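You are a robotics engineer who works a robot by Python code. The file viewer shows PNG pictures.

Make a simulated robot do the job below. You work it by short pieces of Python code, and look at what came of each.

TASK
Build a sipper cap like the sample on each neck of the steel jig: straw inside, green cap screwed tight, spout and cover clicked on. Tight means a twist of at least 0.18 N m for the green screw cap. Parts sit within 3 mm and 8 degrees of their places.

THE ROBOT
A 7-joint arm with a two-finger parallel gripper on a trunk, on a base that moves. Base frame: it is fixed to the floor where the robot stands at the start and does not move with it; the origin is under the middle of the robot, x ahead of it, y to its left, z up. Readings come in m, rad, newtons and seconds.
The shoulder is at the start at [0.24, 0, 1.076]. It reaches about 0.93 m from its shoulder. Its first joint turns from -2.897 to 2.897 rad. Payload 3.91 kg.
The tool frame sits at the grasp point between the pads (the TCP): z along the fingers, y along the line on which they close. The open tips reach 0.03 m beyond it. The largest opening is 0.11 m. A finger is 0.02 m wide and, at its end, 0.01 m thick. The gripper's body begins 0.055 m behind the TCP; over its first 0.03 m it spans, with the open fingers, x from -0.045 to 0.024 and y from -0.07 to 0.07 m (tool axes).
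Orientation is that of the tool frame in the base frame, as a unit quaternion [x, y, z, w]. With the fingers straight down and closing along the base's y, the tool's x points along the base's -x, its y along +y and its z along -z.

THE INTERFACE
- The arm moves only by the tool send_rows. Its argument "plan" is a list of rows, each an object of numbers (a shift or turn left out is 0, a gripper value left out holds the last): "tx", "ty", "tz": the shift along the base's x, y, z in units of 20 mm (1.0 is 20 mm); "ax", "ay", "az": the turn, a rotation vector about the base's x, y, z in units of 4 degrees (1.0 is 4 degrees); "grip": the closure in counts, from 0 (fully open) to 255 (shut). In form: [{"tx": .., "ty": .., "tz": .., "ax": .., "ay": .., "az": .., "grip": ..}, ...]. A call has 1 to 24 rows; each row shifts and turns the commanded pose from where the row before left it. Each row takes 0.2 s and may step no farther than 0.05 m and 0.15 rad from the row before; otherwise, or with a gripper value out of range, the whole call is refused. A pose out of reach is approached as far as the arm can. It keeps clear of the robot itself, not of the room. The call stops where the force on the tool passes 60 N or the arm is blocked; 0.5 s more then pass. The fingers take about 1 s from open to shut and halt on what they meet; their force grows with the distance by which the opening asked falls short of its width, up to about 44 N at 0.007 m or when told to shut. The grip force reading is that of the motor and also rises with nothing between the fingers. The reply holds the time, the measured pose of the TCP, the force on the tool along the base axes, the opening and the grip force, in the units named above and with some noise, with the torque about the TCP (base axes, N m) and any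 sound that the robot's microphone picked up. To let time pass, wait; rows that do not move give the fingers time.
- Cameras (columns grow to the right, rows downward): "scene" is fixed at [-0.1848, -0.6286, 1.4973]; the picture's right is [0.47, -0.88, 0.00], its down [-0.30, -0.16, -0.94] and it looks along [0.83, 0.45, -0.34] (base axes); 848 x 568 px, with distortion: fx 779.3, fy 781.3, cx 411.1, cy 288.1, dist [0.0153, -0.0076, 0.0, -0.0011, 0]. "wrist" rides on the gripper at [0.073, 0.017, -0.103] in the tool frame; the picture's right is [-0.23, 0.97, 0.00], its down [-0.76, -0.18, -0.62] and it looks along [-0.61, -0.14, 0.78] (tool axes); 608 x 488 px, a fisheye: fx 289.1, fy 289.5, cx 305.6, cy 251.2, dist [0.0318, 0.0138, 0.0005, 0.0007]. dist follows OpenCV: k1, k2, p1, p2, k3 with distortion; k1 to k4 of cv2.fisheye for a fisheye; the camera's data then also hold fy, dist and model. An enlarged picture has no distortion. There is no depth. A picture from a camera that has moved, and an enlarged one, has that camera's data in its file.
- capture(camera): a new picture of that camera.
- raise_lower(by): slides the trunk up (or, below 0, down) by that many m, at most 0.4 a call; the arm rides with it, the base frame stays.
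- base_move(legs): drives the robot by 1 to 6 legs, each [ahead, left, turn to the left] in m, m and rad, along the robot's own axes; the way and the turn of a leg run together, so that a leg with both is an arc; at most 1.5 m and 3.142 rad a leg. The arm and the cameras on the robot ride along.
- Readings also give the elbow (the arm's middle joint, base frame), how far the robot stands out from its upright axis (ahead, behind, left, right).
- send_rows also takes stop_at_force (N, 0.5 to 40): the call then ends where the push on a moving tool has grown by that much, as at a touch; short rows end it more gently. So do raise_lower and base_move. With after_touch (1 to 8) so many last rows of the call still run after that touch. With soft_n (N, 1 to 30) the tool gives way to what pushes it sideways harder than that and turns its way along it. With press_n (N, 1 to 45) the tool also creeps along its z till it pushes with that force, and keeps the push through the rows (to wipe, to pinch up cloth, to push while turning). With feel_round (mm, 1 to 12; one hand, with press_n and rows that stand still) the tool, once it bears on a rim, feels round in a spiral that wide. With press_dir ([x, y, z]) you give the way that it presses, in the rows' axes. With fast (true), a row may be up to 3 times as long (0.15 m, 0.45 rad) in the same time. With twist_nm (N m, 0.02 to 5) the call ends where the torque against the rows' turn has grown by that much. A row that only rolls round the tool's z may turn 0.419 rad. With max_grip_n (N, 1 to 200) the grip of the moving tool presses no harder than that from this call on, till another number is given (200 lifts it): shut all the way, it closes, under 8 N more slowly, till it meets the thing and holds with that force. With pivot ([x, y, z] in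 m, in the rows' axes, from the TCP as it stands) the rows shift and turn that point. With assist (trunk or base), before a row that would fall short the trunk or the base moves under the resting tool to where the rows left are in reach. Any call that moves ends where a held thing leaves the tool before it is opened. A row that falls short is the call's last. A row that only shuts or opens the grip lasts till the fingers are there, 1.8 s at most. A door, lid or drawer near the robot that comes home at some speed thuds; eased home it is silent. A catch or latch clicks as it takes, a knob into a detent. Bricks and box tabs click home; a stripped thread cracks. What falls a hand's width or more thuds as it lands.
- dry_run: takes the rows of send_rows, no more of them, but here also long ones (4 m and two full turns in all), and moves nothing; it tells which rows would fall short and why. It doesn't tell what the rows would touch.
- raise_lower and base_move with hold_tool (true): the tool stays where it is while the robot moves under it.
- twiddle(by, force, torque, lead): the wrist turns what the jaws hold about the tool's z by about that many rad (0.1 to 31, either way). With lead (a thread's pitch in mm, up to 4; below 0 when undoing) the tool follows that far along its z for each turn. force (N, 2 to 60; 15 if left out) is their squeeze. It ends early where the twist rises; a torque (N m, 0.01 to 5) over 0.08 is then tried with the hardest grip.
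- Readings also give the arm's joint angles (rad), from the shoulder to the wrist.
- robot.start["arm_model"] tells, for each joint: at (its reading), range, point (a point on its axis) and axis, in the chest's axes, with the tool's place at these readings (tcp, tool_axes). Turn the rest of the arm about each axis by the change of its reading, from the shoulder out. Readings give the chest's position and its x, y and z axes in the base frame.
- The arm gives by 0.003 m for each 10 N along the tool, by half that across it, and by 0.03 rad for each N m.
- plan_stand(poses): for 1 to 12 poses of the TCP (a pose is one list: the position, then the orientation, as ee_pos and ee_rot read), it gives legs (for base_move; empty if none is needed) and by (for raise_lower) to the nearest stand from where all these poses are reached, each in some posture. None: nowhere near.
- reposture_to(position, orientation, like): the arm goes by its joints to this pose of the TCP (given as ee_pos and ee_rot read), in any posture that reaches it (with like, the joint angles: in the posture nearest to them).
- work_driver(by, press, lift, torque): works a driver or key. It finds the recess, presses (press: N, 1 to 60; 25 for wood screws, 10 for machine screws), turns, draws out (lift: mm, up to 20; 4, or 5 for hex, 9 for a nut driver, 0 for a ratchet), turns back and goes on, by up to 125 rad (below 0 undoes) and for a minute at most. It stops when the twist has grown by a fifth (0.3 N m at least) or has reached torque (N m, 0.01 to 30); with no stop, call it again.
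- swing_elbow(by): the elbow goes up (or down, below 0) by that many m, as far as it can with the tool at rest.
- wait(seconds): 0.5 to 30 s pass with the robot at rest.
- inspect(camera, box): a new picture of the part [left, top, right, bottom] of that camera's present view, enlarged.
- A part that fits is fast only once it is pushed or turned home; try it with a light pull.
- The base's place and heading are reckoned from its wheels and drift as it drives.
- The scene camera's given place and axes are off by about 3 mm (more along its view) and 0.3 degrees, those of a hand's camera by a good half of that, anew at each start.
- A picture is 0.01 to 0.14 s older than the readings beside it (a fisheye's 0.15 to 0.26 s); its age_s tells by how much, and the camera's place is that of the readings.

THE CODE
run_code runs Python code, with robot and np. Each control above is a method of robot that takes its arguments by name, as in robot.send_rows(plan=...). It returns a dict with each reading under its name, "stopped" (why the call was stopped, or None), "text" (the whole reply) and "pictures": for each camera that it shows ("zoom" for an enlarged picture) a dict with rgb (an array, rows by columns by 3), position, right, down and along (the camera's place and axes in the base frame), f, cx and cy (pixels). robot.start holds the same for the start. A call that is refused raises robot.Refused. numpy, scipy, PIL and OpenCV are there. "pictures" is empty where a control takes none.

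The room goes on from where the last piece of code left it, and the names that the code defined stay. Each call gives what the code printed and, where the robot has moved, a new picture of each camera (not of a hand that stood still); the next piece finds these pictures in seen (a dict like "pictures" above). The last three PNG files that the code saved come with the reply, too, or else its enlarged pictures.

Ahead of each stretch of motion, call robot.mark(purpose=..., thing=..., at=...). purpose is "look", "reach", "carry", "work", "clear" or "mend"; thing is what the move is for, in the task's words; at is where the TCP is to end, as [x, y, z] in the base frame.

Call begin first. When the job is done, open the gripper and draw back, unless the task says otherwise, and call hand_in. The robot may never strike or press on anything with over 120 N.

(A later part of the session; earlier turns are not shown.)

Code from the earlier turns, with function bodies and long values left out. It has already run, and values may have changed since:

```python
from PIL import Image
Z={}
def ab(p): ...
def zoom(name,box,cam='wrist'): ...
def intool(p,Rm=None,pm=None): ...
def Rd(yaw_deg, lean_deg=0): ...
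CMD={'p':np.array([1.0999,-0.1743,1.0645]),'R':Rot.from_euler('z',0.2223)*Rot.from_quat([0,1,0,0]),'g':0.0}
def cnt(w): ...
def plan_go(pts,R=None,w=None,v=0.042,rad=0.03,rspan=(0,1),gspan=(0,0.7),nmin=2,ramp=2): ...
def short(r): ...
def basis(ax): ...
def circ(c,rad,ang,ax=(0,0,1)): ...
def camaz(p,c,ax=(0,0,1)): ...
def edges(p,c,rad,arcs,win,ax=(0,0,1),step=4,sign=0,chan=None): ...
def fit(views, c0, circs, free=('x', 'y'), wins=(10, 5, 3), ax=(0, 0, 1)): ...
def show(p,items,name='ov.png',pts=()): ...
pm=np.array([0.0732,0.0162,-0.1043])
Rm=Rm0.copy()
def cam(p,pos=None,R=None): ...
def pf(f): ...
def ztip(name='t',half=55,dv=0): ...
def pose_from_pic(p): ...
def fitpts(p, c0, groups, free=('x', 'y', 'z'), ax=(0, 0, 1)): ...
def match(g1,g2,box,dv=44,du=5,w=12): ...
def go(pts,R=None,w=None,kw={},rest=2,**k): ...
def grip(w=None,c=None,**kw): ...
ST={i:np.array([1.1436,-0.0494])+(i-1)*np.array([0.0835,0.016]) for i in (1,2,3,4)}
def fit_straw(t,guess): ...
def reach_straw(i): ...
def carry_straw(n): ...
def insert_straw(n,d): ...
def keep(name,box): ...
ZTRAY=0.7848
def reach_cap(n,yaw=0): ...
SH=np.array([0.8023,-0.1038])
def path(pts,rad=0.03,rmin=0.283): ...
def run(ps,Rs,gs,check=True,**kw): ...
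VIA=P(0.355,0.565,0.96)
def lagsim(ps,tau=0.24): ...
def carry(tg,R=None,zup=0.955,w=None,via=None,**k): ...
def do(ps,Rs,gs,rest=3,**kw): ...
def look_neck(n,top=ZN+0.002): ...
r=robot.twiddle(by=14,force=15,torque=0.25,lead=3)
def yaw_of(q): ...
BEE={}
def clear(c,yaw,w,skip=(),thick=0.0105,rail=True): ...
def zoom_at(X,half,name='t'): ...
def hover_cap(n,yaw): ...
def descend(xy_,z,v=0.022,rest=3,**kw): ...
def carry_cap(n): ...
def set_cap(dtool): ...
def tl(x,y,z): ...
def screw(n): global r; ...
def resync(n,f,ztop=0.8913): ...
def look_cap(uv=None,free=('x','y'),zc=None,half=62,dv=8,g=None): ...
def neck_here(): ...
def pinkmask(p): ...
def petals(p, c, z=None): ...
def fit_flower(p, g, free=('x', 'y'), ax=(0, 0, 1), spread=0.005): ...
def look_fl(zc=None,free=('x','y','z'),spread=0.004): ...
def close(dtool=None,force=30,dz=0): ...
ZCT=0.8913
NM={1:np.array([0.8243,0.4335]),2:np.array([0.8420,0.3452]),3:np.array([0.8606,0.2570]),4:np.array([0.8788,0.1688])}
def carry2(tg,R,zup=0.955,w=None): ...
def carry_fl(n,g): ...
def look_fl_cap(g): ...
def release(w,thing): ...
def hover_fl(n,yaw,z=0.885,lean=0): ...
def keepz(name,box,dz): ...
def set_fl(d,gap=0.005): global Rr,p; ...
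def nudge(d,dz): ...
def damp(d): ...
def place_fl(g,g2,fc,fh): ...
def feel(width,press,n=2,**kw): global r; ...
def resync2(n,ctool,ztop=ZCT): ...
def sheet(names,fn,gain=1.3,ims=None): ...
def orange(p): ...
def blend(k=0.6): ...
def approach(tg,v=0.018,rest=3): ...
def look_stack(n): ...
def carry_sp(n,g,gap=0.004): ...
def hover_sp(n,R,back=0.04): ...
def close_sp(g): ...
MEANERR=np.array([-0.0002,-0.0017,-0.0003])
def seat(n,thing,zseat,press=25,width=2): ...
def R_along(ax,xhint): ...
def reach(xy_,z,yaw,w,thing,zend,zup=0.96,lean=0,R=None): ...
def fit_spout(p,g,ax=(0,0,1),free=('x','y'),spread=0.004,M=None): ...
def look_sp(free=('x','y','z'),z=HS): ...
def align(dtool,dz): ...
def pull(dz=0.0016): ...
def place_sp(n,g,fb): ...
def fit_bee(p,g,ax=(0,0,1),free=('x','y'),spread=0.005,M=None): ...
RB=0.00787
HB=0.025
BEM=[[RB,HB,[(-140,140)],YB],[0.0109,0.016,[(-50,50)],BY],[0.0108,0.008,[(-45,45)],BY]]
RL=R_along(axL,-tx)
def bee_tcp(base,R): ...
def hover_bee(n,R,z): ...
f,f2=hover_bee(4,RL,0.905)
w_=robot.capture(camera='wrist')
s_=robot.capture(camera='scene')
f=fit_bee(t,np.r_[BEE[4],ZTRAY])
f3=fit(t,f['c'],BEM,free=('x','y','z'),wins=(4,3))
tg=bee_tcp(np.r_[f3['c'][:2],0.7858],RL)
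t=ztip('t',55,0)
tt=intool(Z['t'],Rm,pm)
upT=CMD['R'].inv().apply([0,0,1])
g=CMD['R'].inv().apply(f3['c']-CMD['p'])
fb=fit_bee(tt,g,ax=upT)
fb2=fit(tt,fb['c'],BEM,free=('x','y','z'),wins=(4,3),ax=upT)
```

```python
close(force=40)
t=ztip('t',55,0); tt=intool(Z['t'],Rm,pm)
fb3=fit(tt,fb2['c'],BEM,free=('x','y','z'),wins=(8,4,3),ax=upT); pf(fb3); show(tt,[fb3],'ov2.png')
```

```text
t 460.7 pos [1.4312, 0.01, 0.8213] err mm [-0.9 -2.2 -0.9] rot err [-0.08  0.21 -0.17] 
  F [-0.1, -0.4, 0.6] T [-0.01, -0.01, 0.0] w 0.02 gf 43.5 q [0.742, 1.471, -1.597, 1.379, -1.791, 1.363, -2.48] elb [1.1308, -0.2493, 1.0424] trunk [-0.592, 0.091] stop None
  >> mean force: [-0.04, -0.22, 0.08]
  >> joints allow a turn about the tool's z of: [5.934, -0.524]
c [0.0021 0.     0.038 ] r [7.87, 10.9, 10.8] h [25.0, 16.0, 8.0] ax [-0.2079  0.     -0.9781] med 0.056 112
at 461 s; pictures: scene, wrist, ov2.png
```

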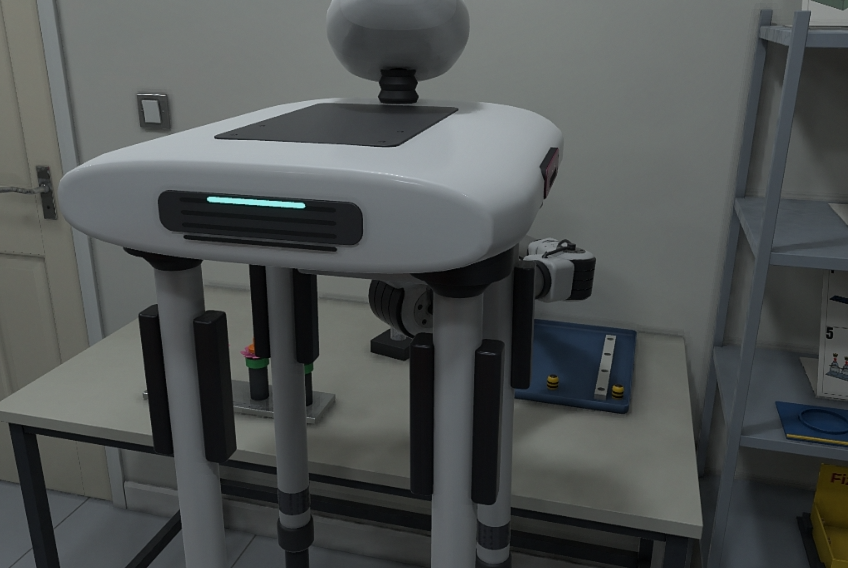

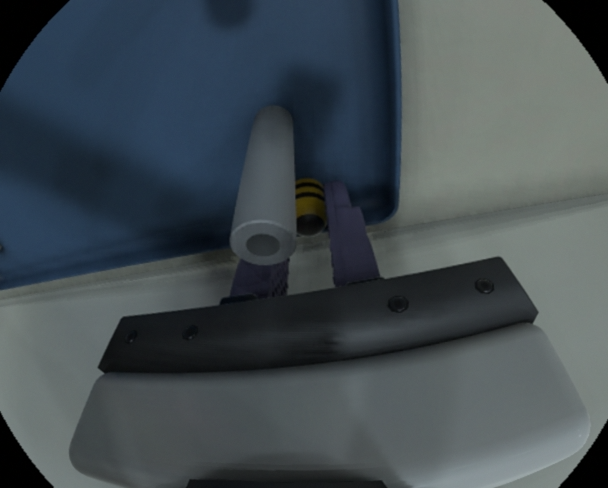

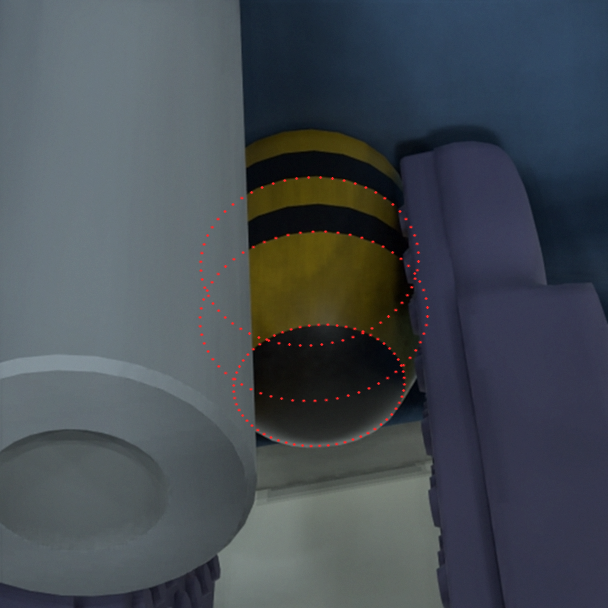

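```python
btool=np.array([0.0024,0.0001,0.0373])
tg=np.r_[NM[1],0.9176+0.006]-RL.apply(btool); print(tg)
ps,Rs,gs=carry2(tg,RL,zup=0.995)
X=lagsim(ps); lat=np.linalg.norm(X[:,:2]-CMD['p'][:2],axis=1)
print('z when 3/10/30 mm aside',[round(float(X[np.argmax(lat>x),2]),3) for x in (0.003,0.01,0.03)],'rows',len(ps)-1)
lat2=np.linalg.norm(X[:,:2]-tg[:2],axis=1)
print('z when 3/10/30 mm short',[round(float(X[np.argmax(lat2<x),2]),3) for x in (0.003,0.01,0.03)])
assert X[np.argmax(lat>0.006),2]>0.91
robot.mark(purpose='carry',thing='bee cover',at=[float(tg[0]),float(tg[1]),float(tg[2]-0.024)])
do(ps,Rs,gs)
t=cam(zoom('t',[241,112,371,242])); tt=intool(Z['t'],Rm,pm)
Image.fromarray(np.clip(Z['t']['rgb']*1.3,0,255).astype(np.uint8)).save('z.png')
```

```text
[0.819  0.4322 0.9606]
z when 3/10/30 mm aside [0.939, 0.959, 0.976] rows 26
z when 3/10/30 mm short [0.964, 0.971, 0.986]
t 467.1 pos [0.8173, 0.4308, 0.9613] err mm [-1.7 -1.4  0.7] rot err [-0.08  0.21 -0.17] 
  F [-0.8, 0.4, -0.2] T [-0.02, 0.0, -0.03] w 0.02 gf 44.6 q [-0.541, 1.864, -1.618, 1.681, -1.449, 1.618, -0.93] elb [1.0244, 0.161, 1.1786] trunk [-0.592, 0.091] stop None
  >> mean force: [-0.21, 0.21, -0.01]
  >> joints allow a turn about the tool's z of: [4.014, -1.92]
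at 467 s; pictures: scene, wrist, z.png
```

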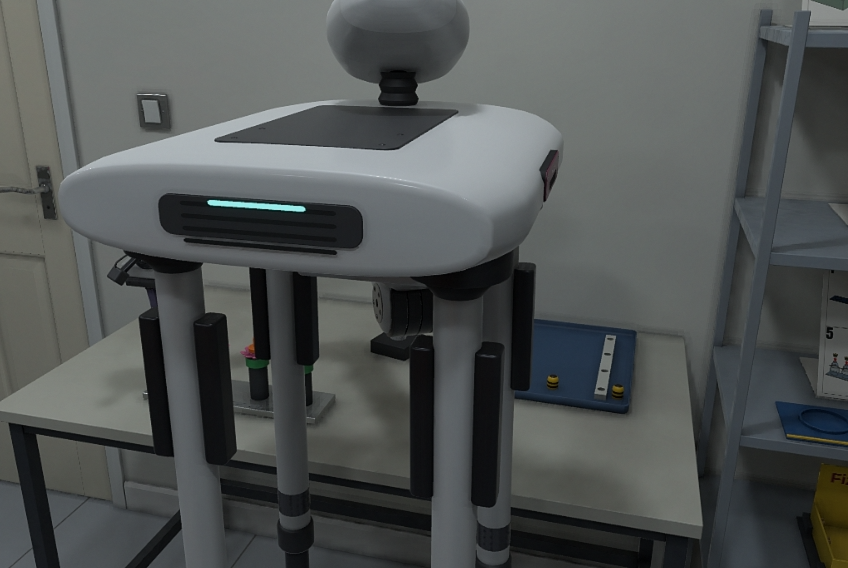

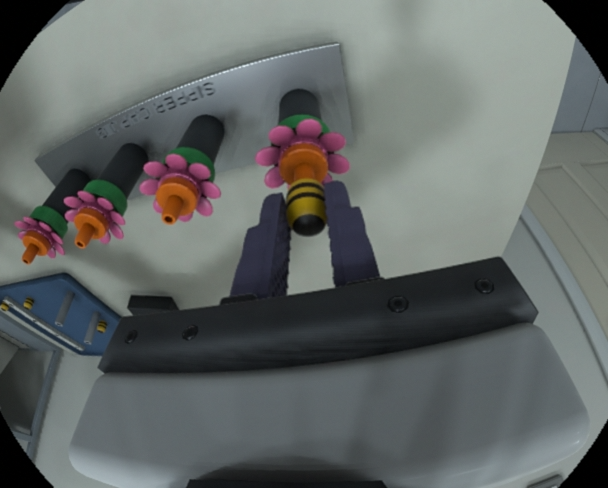

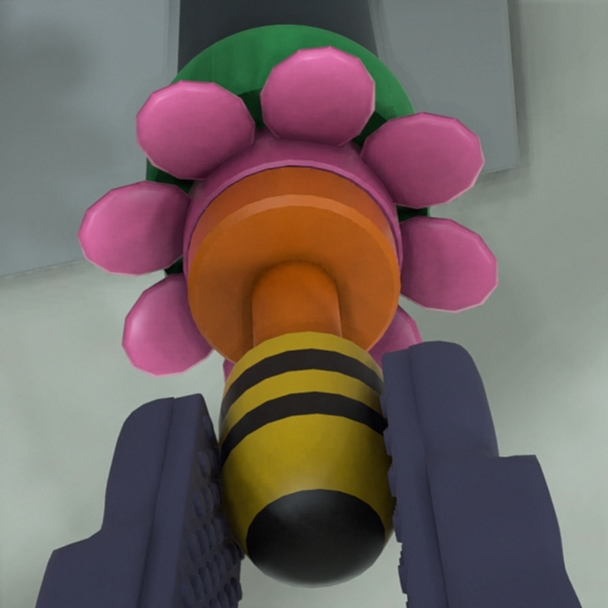

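```python
for k in ('SPM','SPOUT','SM'):
    if k in globals(): print(k,globals()[k])
fbe=fit(tt,btool,BEM,free=('x','y','z'),wins=(8,4,3),ax=upT); pf(fbe)
fbe2=fit(tt,fbe['c'],BEM,free=('x','y','z','tx','ty'),wins=(4,3),ax=upT); pf(fbe2)
```

```text
SPM [[0.003, 0, [(0, 360)]], [0.00483, 0, [(0, 360)]], [0.015, -0.0191, [(80, 125), (235, 280)]], [0.015, -0.0263, [(-60, 60)]]]
c [0.0026 0.0001 0.037 ] r [7.87, 10.9, 10.8] h [25.0, 16.0, 8.0] ax [-0.2079  0.     -0.9781] med 0.031 117
c [0.0026 0.0001 0.037 ] r [7.87, 10.9, 10.8] h [25.0, 16.0, 8.0] ax [-0.209  -0.0004 -0.9779] med 0.032 117
at 467 s; pictures: none, as the robot has not moved
```

```python
def look_bee(n,btool,box=[241,112,371,242]):
    t=cam(zoom('t',box)); R=CMD['R']; p=CMD['p']
    fbe=fit(t,p+R.apply(btool),BEM,free=('x','y','z'),wins=(8,4,3)); pf(fbe)
    g=np.r_[NM[n],0.9176]
    M=[[0.015,-0.0191,[(75,125),(235,285)]],[0.015,-0.0263,[(-60,60)]]]
    fs=fit(t,g,M,free=('x','y'),wins=(20,12,6,3)); pf(fs)
    fs2=fit(t,fs['c'],M+[[0.015,-0.0191,[(-60,60)]]],free=('x','y','z'),wins=(4,3)); pf(fs2)
    show(t,[fbe,fs])
    print('spout - cover mm',(fs['c']-fbe['c'])*1000,(fs2['c']-fbe['c'])*1000,' spout-NM',(fs['c'][:2]-NM[n])*1000)
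    return fbe,fs,fs2
fbe,fs,fs2=look_bee(1,np.array([0.0026,0.0001,0.037]))
t2=zoom_at(np.r_[NM[1],ZCT-0.0973],40,name='u')
fn=fit(t2,np.r_[NM[1],ZCT],[[0.0174,-0.0973,[(-70,70)]]],free=('x','y'),wins=(25,12,5,3)); pf(fn); show(t2,[fn],'ov2.png')
```

```text
c [0.824  0.4334 0.9239] r [7.87, 10.9, 10.8] h [25.0, 16.0, 8.0] ax [0. 0. 1.] med 0.032 117
c [0.8253 0.4332 0.9176] r [15.0, 15.0] h [-19.1, -26.3] ax [0. 0. 1.] med 0.059 55
c [0.8257 0.4332 0.9172] r [15.0, 15.0, 15.0] h [-19.1, -26.3, -19.1] ax [0. 0. 1.] med 0.074 86
spout - cover mm [ 1.3484 -0.2246 -6.2861] [ 1.6873 -0.2375 -6.6994]  spout-NM [ 1.0467 -0.2987]
c [0.8259 0.4333 0.8913] r [17.4] h [-97.3] ax [0. 0. 1.] med 0.059 35
at 467 s; pictures: ov.png, ov2.png
```

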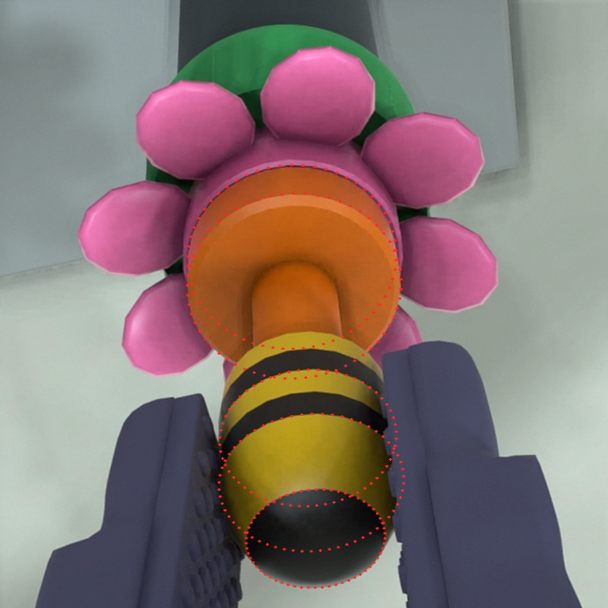

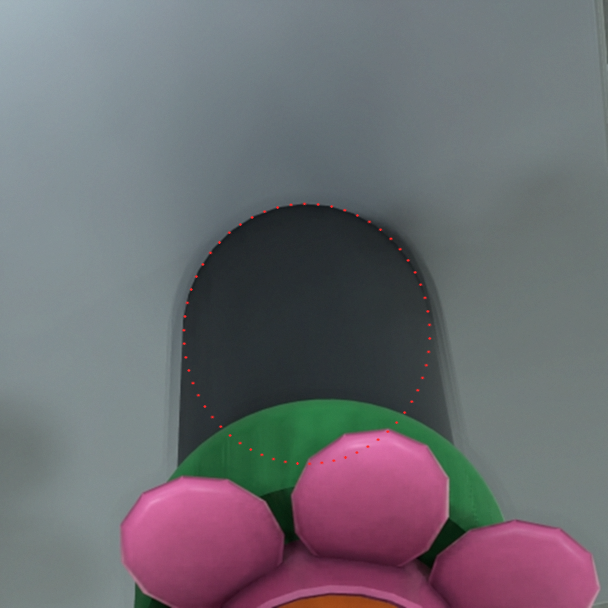

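```python
def nudgew(dw,dz):
    p=CMD['p']; q=p+[dw[0],dw[1],dz]
    return run([p,q,q,q],[CMD['R']]*4,None,check=False)
bt=np.array([0.0026,0.0001,0.037])
dw=np.array([0.0017,-0.0002,0])+blend(0.2)*[1,1,0]; print(dw)
nudgew(dw,-0.0045)
fbe,fs,fs2=look_bee(1,bt)
```

```text
[ 0.0014 -0.0001  0.    ]
t 467.8 pos [0.8192, 0.432, 0.9558] err mm [-1.2 -0.1 -0.3] rot err [-0.08  0.21 -0.17] 
  F [0.7, -0.3, 0.1] T [0.0, 0.01, 0.02] w 0.02 gf 43.9 q [-0.541, 1.859, -1.623, 1.681, -1.454, 1.613, -0.932] elb [1.0279, 0.1617, 1.1775] trunk [-0.592, 0.091] stop None
  >> mean force: [0.15, 0.4, -0.52]
  >> joints allow a turn about the tool's z of: [4.014, -1.92]
c [0.8254 0.4333 0.9194] r [7.87, 10.9, 10.8] h [25.0, 16.0, 8.0] ax [0. 0. 1.] med 0.032 117
c [0.8253 0.4325 0.9176] r [15.0, 15.0] h [-19.1, -26.3] ax [0. 0. 1.] med 0.07 56
c [0.8261 0.4325 0.9164] r [15.0, 15.0, 15.0] h [-19.1, -26.3, -19.1] ax [0. 0. 1.] med 0.07 86
spout - cover mm [-0.1037 -0.7595 -1.797 ] [ 0.6804 -0.7787 -2.9826]  spout-NM [ 0.9749 -0.973 ]
at 468 s; pictures: scene, wrist, ov.png
```

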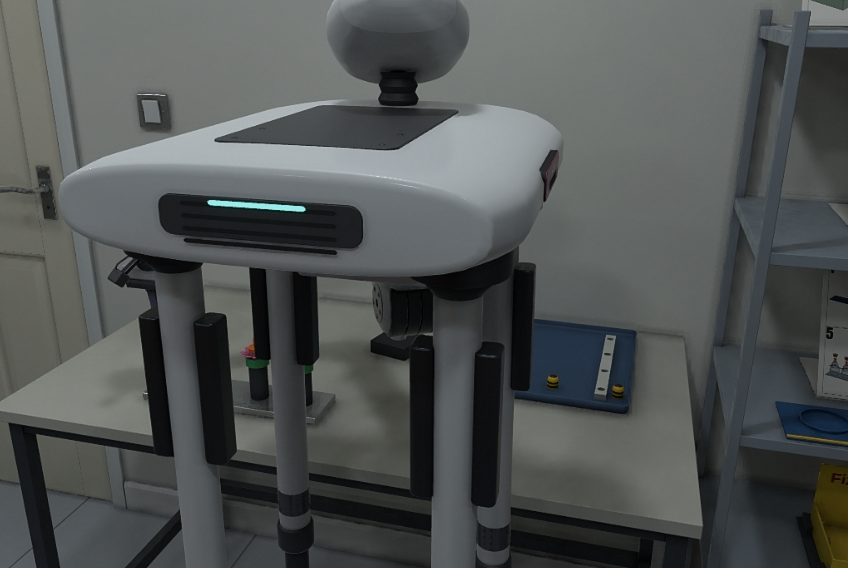

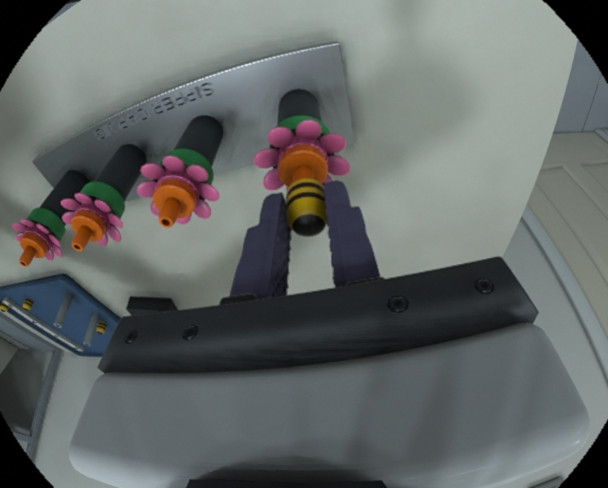

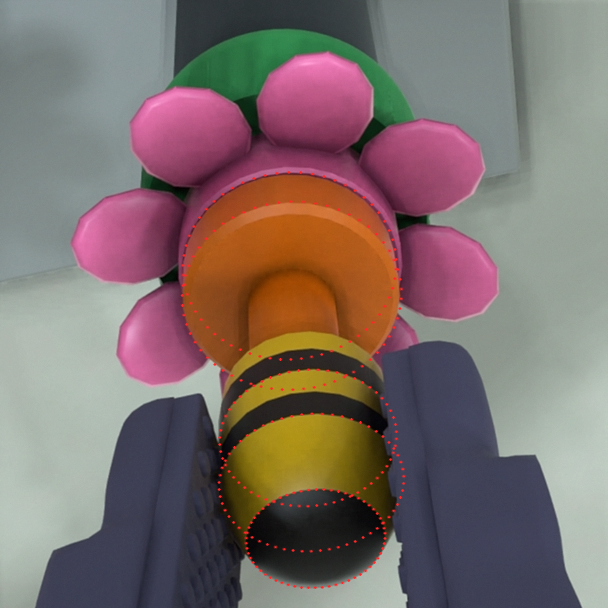

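```python
def lower(dw,dz,n=6,f=4):
    p=CMD['p']; q=p+[dw[0],dw[1],0]
    ps=[p]+[q+[0,0,dz*k/n] for k in range(1,n+1)]+[q+[0,0,dz]]*2
    return run(ps,[CMD['R']]*len(ps),None,check=False,stop_at_force=f)
lower([0.0001,-0.0004],-0.016)
print(CMD['p'])
t=cam(zoom('t',[241,112,371,242]))
Image.fromarray(np.clip(Z['t']['rgb']*1.3,0,255).astype(np.uint8)).save('z.png')
```

```text
t 469.6 pos [0.8187, 0.4296, 0.9392] err mm [-1.8 -2.1 -0.9] rot err [-0.08  0.21 -0.17] 
  F [-0.7, 1.2, 1.0] T [0.02, 0.03, 0.01] w 0.02 gf 44.6 q [-0.539, 1.84, -1.644, 1.696, -1.477, 1.59, -0.92] elb [1.0285, 0.1604, 1.1697] trunk [-0.592, 0.091] stop None
  >> mean force: [-0.44, 0.12, -0.18]
  >> joints allow a turn about the tool's z of: [4.014, -2.094]
[0.8205 0.4317 0.9401]
at 470 s; pictures: scene, wrist, z.png
```

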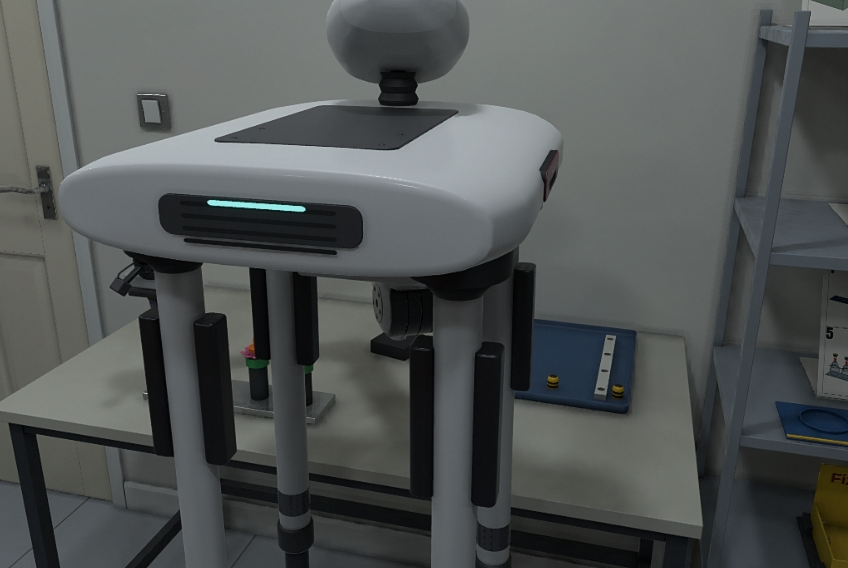

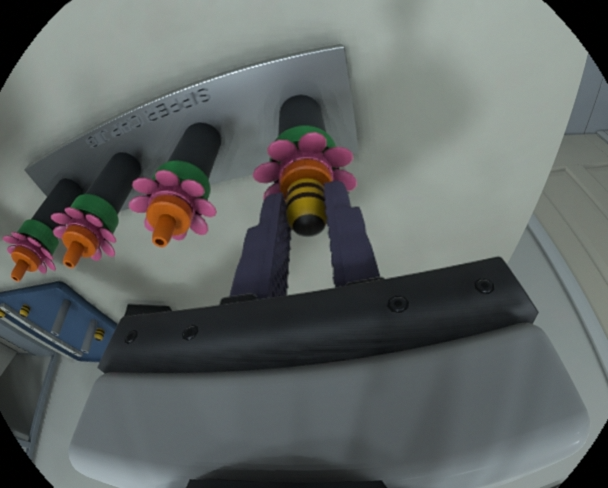

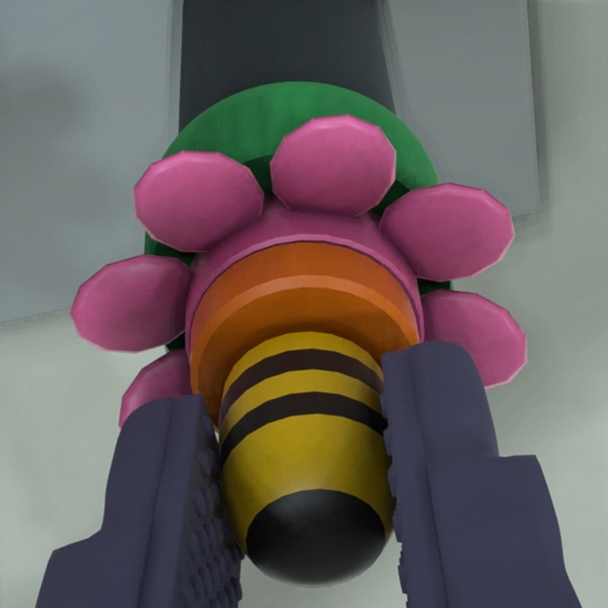

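```python
def seat2(n,thing,zseat,press=25,width=2,**kw):
    p=CMD['p']
    robot.mark(purpose='work',thing=thing,at=[float(p[0]),float(p[1]),float(zseat)])
    z0=r['ee_pos'][2]; feel(width,press,**kw); tail=r['text'].split('chest axes')[1]; snapped='snap' in tail or 'click' in tail
    print('sank',round((z0-r['ee_pos'][2])*1000,1),'snapped',snapped)
    CMD['p']=np.r_[CMD['p'][:2],r['ee_pos'][2]]; return snapped
sn=seat2(1,'bee cover',0.936,press=22,press_dir=[0,0,-1])
t=cam(zoom('t',[241,112,371,242]))
fbe=fit(t,CMD['p']+CMD['R'].apply(bt),BEM,free=('x','y','z'),wins=(8,4,3)); pf(fbe); print(CMD['R'].inv().apply(fbe['c']-CMD['p']))
Image.fromarray(np.clip(Z['t']['rgb']*1.3,0,255).astype(np.uint8)).save('z.png')
```

```text
t 471.4 pos [0.8194, 0.4304, 0.936] err mm [-1.1 -1.3 -4.1] rot err [-0.1   0.33 -0.06] 
  F [-0.7, -2.3, 3.4] T [-0.04, 0.02, 0.01] w 0.02 gf 43.9 q [-0.541, 1.836, -1.649, 1.695, -1.48, 1.587, -0.92] elb [1.0306, 0.1629, 1.1647] trunk [-0.591, 0.091] stop stopped in row 2: it sank and bears again, or is held from two sides; the commanded pose is now the measured one
  >> mean force: [-0.98, 1.17, 7.42]
  >> joints allow a turn about the tool's z of: [4.014, -2.094]
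  >> the tool went since the first touch: [-0.0005, 0.0006, -0.0006]
  >> heard: snap
  >> stopped in row 2: it sank and bears again, or is held from two sides; the commanded pose is now the measured one
sank 3.2 snapped True
c [0.8255 0.4329 0.8993] r [7.87, 10.9, 10.8] h [25.0, 16.0, 8.0] ax [0. 0. 1.] med 0.032 117
[0.0026 0.0001 0.037 ]
at 471 s; pictures: scene, wrist, z.png
```

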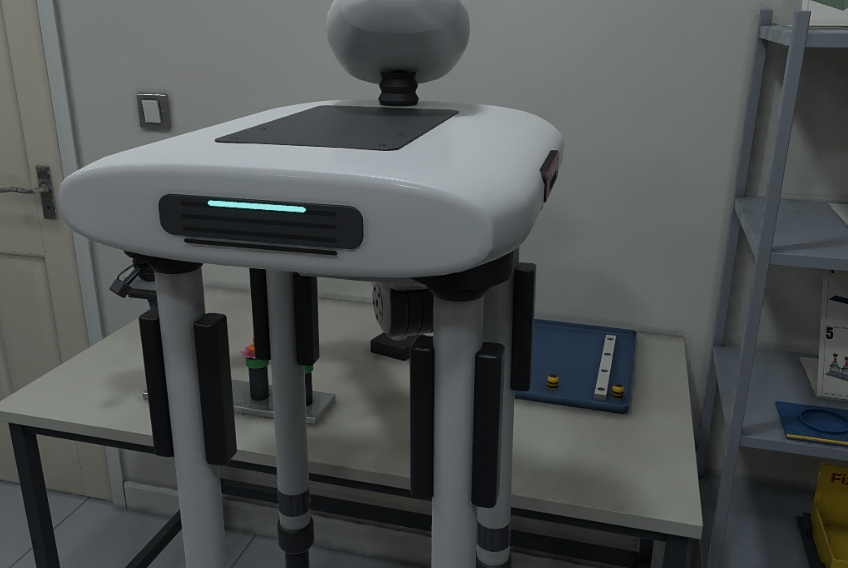

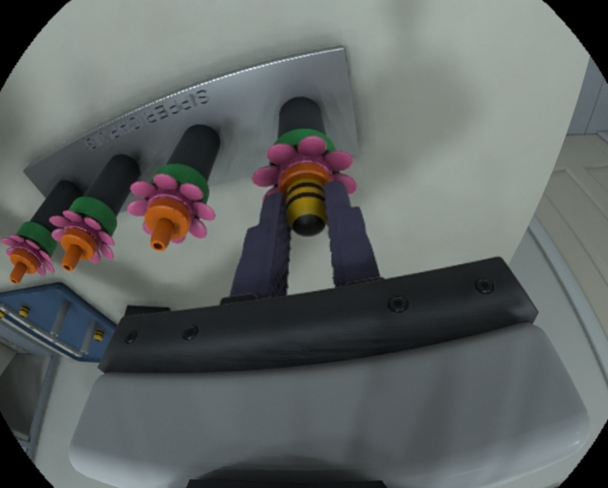

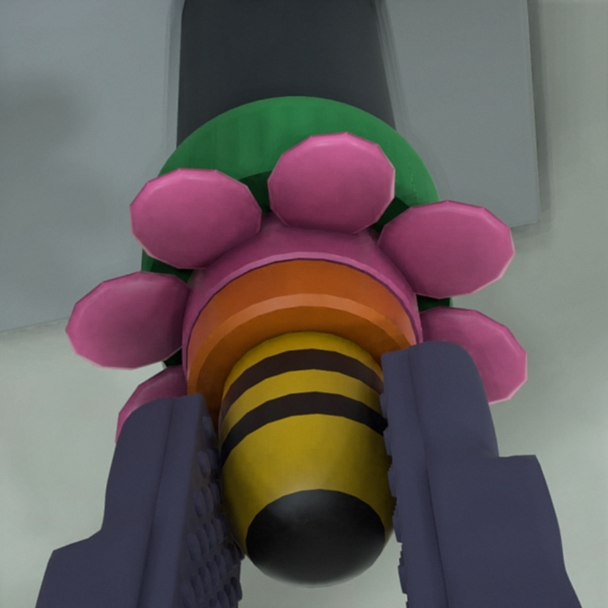

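```python
fz=pull(0.0015); print(fz)
fbe,fs,fs2=look_bee(1,bt)
```

```text
t 472.6 pos [0.8194, 0.4306, 0.9361] err mm [-1.1 -1.1 -1.4] rot err [-0.21  0.31 -0.07] 
  F [-0.4, -3.3, 1.9] T [-0.07, 0.05, -0.01] w 0.02 gf 43.3 q [-0.543, 1.834, -1.649, 1.691, -1.477, 1.59, -0.922] elb [1.0306, 0.1629, 1.1647] trunk [-0.591, 0.091] stop None
  >> mean force: [-1.05, -3.31, 1.03]
  >> joints allow a turn about the tool's z of: [4.014, -2.094]
1.03
c [0.8255 0.4329 0.9007] r [7.87, 10.9, 10.8] h [25.0, 16.0, 8.0] ax [0. 0. 1.] med 0.032 117
c [0.8262 0.433  0.9176] r [15.0, 15.0] h [-19.1, -26.3] ax [0. 0. 1.] med 0.075 46
c [0.8252 0.4329 0.9194] r [15.0, 15.0, 15.0] h [-19.1, -26.3, -19.1] ax [0. 0. 1.] med 0.075 81
spout - cover mm [ 0.6868  0.1161 16.9012] [-0.3691  0.0634 18.7327]  spout-NM [ 1.9323 -0.5035]
at 473 s; pictures: scene, wrist, ov.png
```

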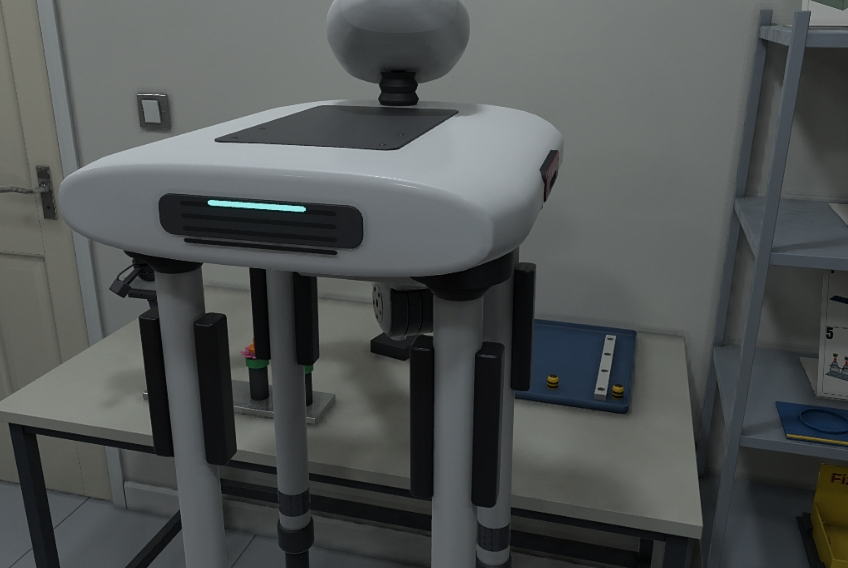

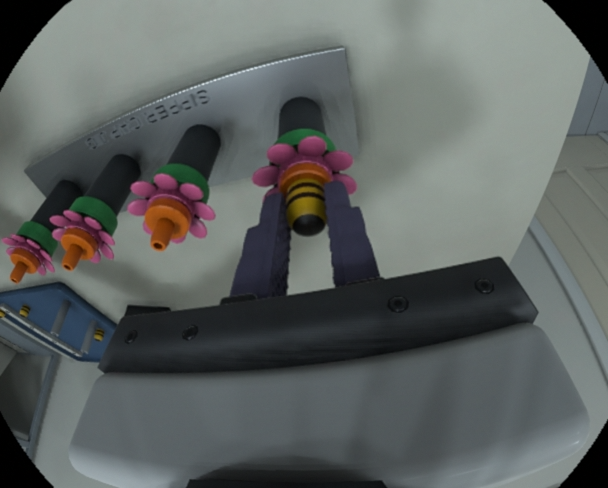

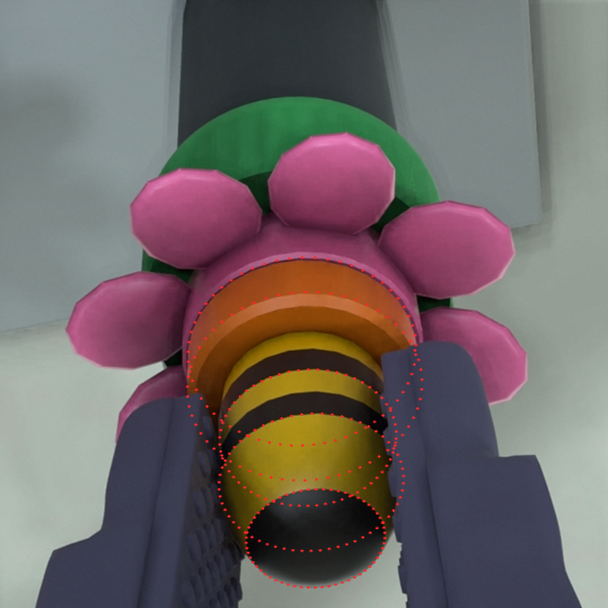

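```python
fz=pull(0.0011); print(fz)
fbe,fs,fs2=look_bee(1,bt)
```

```text
t 473.9 pos [0.8195, 0.4305, 0.9361] err mm [-1.  -1.2 -2.5] rot err [-0.23  0.43 -0.07] 
  F [-3.6, -0.6, -4.0] T [-0.01, 0.1, 0.01] w 0.02 gf 43.5 q [-0.539, 1.834, -1.648, 1.695, -1.477, 1.587, -0.922] elb [1.0306, 0.1629, 1.1647] trunk [-0.591, 0.091] stop None
  >> mean force: [-3.08, -1.21, -3.72]
  >> joints allow a turn about the tool's z of: [4.014, -2.094]
-3.72
c [0.8256 0.4329 0.9018] r [7.87, 10.9, 10.8] h [25.0, 16.0, 8.0] ax [0. 0. 1.] med 0.034 117
c [0.8269 0.433  0.9176] r [15.0, 15.0] h [-19.1, -26.3] ax [0. 0. 1.] med 0.122 51
c [0.826  0.4329 0.9193] r [15.0, 15.0, 15.0] h [-19.1, -26.3, -19.1] ax [0. 0. 1.] med 0.108 77
spout - cover mm [ 1.3666  0.1183 15.8348] [ 0.4308  0.0569 17.5273]  spout-NM [ 2.6234 -0.501 ]
at 474 s; pictures: scene, wrist, ov.png
```

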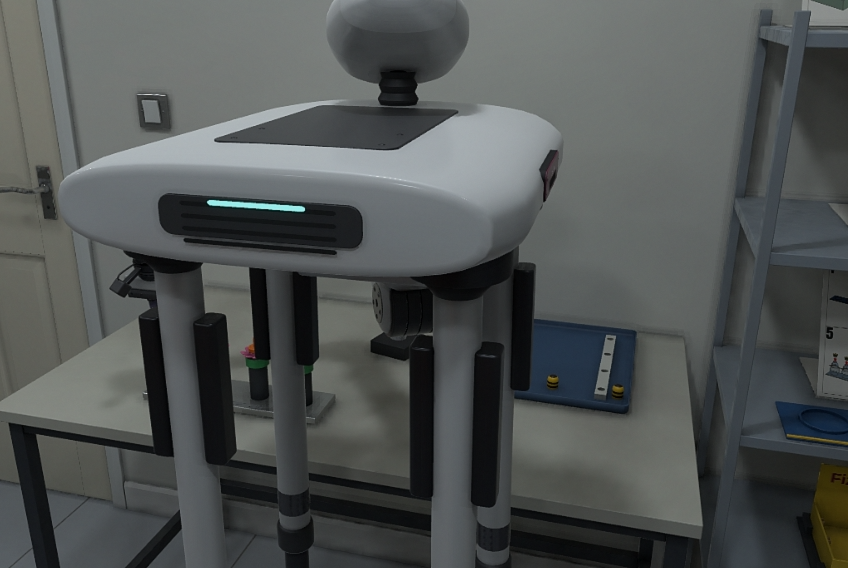

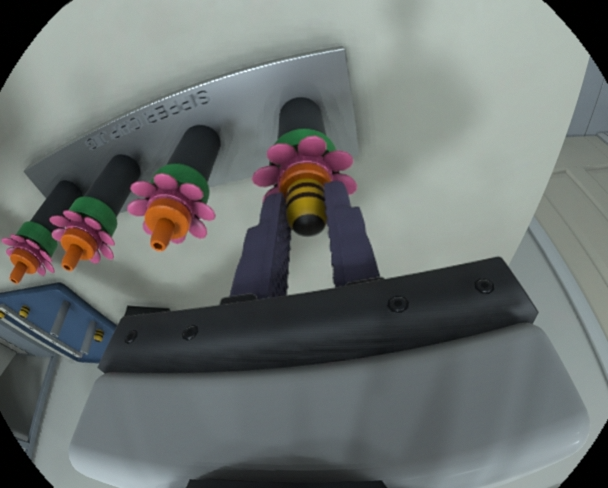

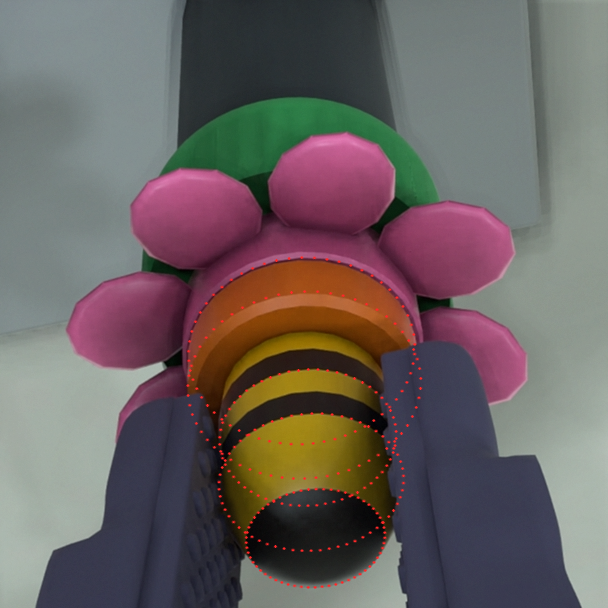

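```python
resync2(1,bt-0.008*upT); CMD['p']=CMD['p']+[0,0,0.001]
release(0.034,'bee cover')
f,f2=hover_bee(2,Rd(0),0.885)
```

```text
tilt [-0.2416  0.3979 -0.0763]
[0.8196 0.4325 0.9361]
t 475.1 pos [0.8195, 0.4305, 0.9361] err mm [-0.1 -2.  -1. ] rot err [0.   0.03 0.12] 
  F [0.1, 0.2, 0.0] T [-0.03, 0.05, -0.02] w 0.0343 gf 0.1 q [-0.539, 1.834, -1.648, 1.693, -1.477, 1.587, -0.923] elb [1.0306, 0.1629, 1.1647] trunk [-0.591, 0.092] stop None
  >> mean force: [-0.47, -0.03, 0.31]
  >> joints allow a turn about the tool's z of: [4.014, -2.094]
z when 3/10/30 mm aside [0.959, 0.968, 0.978] rows 19
t 479.6 pos [1.2715, -0.046, 0.8877] err mm [-2.3 -0.9  2.7] rot err [ 0.16 -0.44 -0.12] 
  F [0.0, 0.6, 0.6] T [0.0, -0.01, -0.04] w 0.0343 gf 0.2 q [1.059, 1.518, -1.491, 1.92, -1.599, 1.656, -2.283] elb [1.0703, -0.3482, 1.0593] trunk [-0.591, 0.092] stop None
  >> mean force: [-0.24, -0.1, -0.15]
  >> joints allow a turn about the tool's z of: [5.236, -0.698]
c [ 1.2749 -0.0465  0.7848] r [7.87, 10.9, 10.8] h [25.0, 16.0, 8.0] ax [0. 0. 1.] med 0.045 118
[ 1.0803 -1.3752]
c [ 1.2751 -0.0465  0.7844] r [7.87, 10.9, 10.8] h [25.0, 16.0, 8.0] ax [0. 0. 1.] med 0.043 118
at 480 s; pictures: scene, wrist, ov2.png
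```

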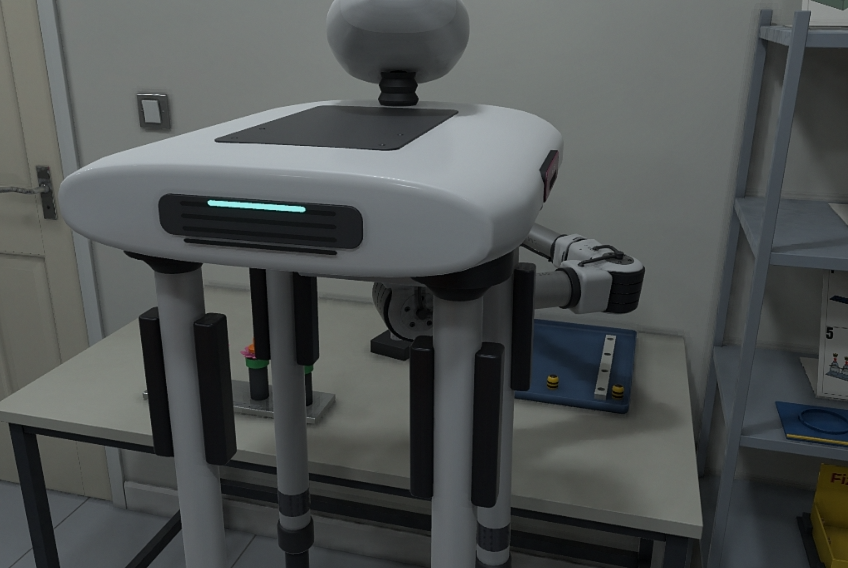

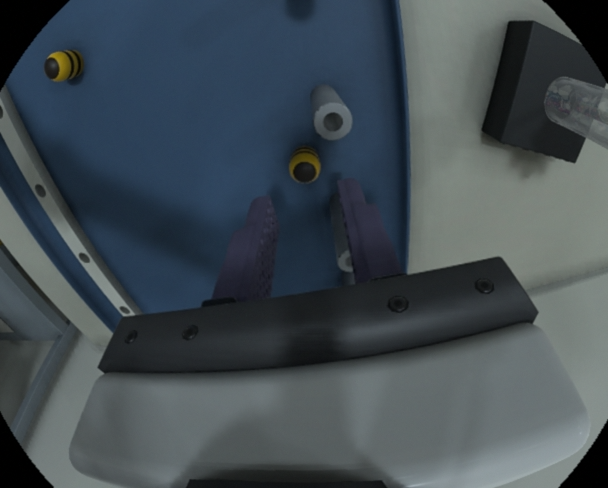

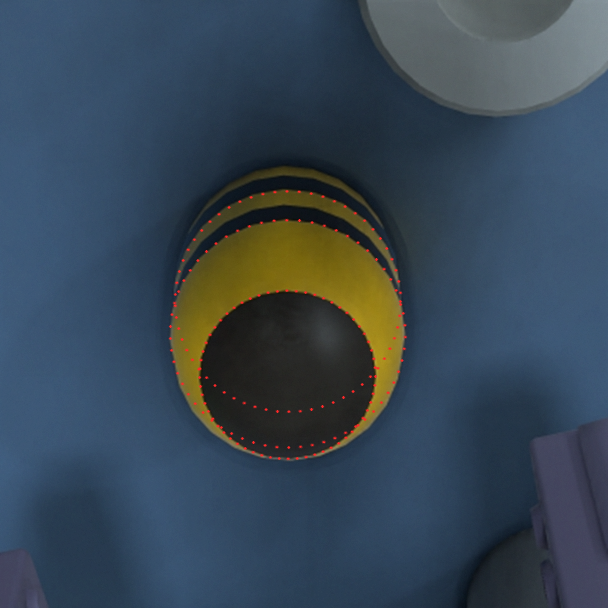

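```python
def down_bee(f2,z=None):
    c=f2['c'].copy(); c[2]=ZTRAY+0.5*(f2['c'][2]-ZTRAY); tg=np.r_[c[:2]+blend(0.3)[:2],c[2]+0.0362]; print(tg)
    descend(tg[:2],tg[2],v=0.02)
    t=ztip('t',55,0); tt=intool(Z['t'],Rm,pm); g=np.array([0,0,0.0362])
    fb=fit_bee(tt,g,ax=(0,0,-1)); fb2=fit(tt,fb['c'],BEM,free=('x','y','z'),wins=(4,3),ax=(0,0,-1)); pf(fb2); show(tt,[fb2],'ov2.png')
    return fb2
fb2=down_bee(f2)
```

```text
[ 1.2744 -0.0463  0.8208]
t 481.5 pos [1.2725, -0.0483, 0.8209] err mm [-1.9 -2.   0.1] rot err [ 0.16 -0.44 -0.12] 
  F [-0.3, 0.0, 0.1] T [0.01, 0.0, -0.02] w 0.0343 gf 0.0 q [1.066, 1.428, -1.599, 1.906, -1.721, 1.583, -2.3] elb [1.0649, -0.3464, 1.029] trunk [-0.591, 0.092] stop None
  >> mean force: [0.37, 0.3, -0.34]
  >> joints allow a turn about the tool's z of: [5.411, -0.698]
c [-0.0004  0.0002  0.0366] r [7.87, 10.9, 10.8] h [25.0, 16.0, 8.0] ax [ 0.  0. -1.] med 0.049 115
at 482 s; pictures: scene, wrist, ov2.png
```

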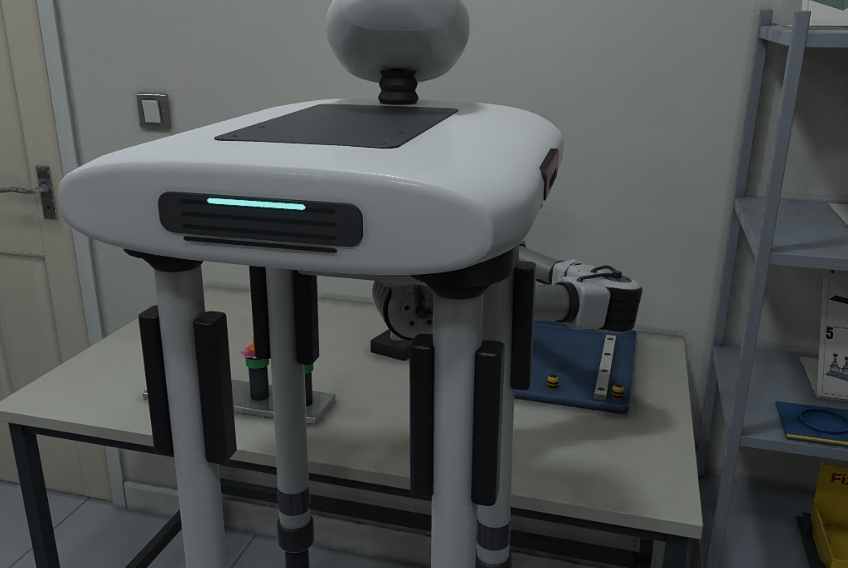

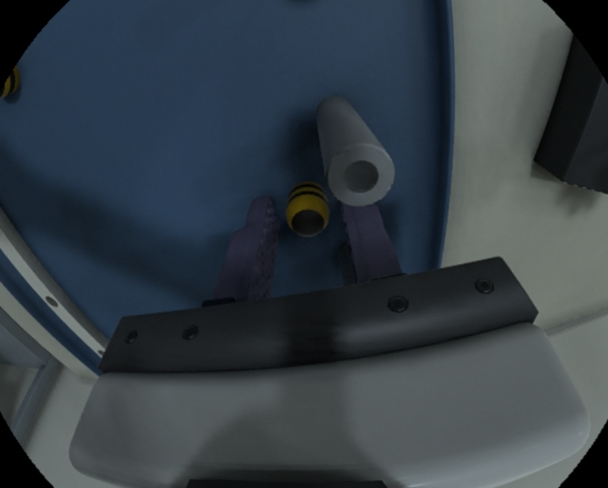

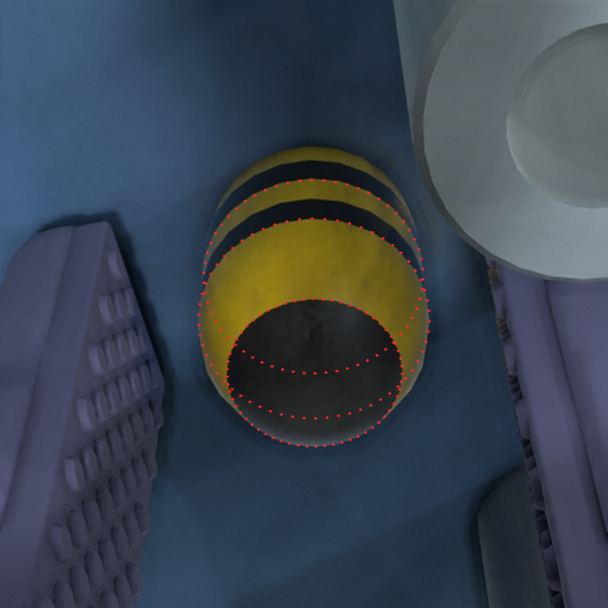

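```python
def take_bee(n,fb2,R,zup=0.995):
    close(force=40); assert 0.019<r['gripper_width']<0.022
    t=ztip('t',55,0); tt=intool(Z['t'],Rm,pm)
    fb=fit(tt,np.r_[fb2['c'][0],0.0001,fb2['c'][2]],BEM,free=('x','y','z'),wins=(10,6,4,3),ax=(0,0,-1)); pf(fb); bt=fb['c']
    tg=np.r_[NM[n],0.9176+0.0055]-R.apply(bt); print(tg)
    ps,Rs,gs=carry2(tg,R,zup=zup)
    X=lagsim(ps); lat=np.linalg.norm(X[:,:2]-CMD['p'][:2],axis=1)
    print('z when 3/10/30 mm aside',[round(float(X[np.argmax(lat>x),2]),3) for x in (0.003,0.01,0.03)],'rows',len(ps)-1)
    assert X[np.argmax(lat>0.008),2]>0.905
    robot.mark(purpose='carry',thing='bee cover',at=[float(tg[0]),float(tg[1]),float(tg[2]-0.024)])
    do(ps,Rs,gs)
    return bt
def neckfit(n):
    t2=zoom_at(np.r_[NM[n],ZCT-0.0973],40,name='u')
    fn=fit(t2,np.r_[NM[n],ZCT],[[0.0174,-0.0973,[(-70,70)]]],free=('x','y'),wins=(25,12,5,3)); pf(fn); show(t2,[fn],'ov2.png'); return fn
bt=take_bee(2,fb2,Rd(0))
fbe,fs,fs2=look_bee(2,bt); fn=neckfit(2); print('neck-cover',(fn['c']-fbe['c'])[:2]*1000)
```

```text
t 482.5 pos [1.2725, -0.0483, 0.821] err mm [-1.9 -2.   0.2] rot err [ 0.18 -0.56 -0.12] 
  F [0.7, 0.4, 0.2] T [0.03, 0.01, -0.02] w 0.0208 gf 44.3 q [1.066, 1.428, -1.599, 1.906, -1.721, 1.583, -2.3] elb [1.0649, -0.3464, 1.029] trunk [-0.591, 0.092] stop None
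  >> mean force: [-0.08, 0.0, -0.19]
  >> joints allow a turn about the tool's z of: [5.411, -0.698]
c [-0.0004  0.0001  0.0368] r [7.87, 10.9, 10.8] h [25.0, 16.0, 8.0] ax [ 0.  0. -1.] med 0.044 115
[0.8417 0.345  0.9599]
z when 3/10/30 mm aside [0.94, 0.956, 0.976] rows 21
t 487.4 pos [0.8415, 0.3435, 0.9624] err mm [-0.2 -1.5  2.5] rot err [ 0.51 -0.4  -0.12] 
  F [-0.5, -0.2, -0.4] T [-0.02, 0.0, 0.02] w 0.0208 gf 44.3 q [-0.248, 1.85, -1.515, 1.97, -1.302, 1.511, -0.922] elb [1.094, 0.0831, 1.1768] trunk [-0.591, 0.092] stop None
  >> mean force: [0.12, 0.01, -0.16]
  >> joints allow a turn about the tool's z of: [4.014, -2.094]
c [0.8419 0.3452 0.9235] r [7.87, 10.9, 10.8] h [25.0, 16.0, 8.0] ax [0. 0. 1.] med 0.057 118
c [0.8408 0.3444 0.9176] r [15.0, 15.0] h [-19.1, -26.3] ax [0. 0. 1.] med 0.037 41
c [0.8419 0.3442 0.9151] r [15.0, 15.0, 15.0] h [-19.1, -26.3, -19.1] ax [0. 0. 1.] med 0.044 81
spout - cover mm [-1.0296 -0.8051 -5.882 ] [-0.013  -1.0342 -8.3921]  spout-NM [-1.1574 -0.801 ]
c [0.8407 0.3433 0.8913] r [17.4] h [-97.3] ax [0. 0. 1.] med 0.04 33
neck-cover [-1.1655 -1.9026]
at 487 s; pictures: scene, wrist, ov.png, ov2.png
```

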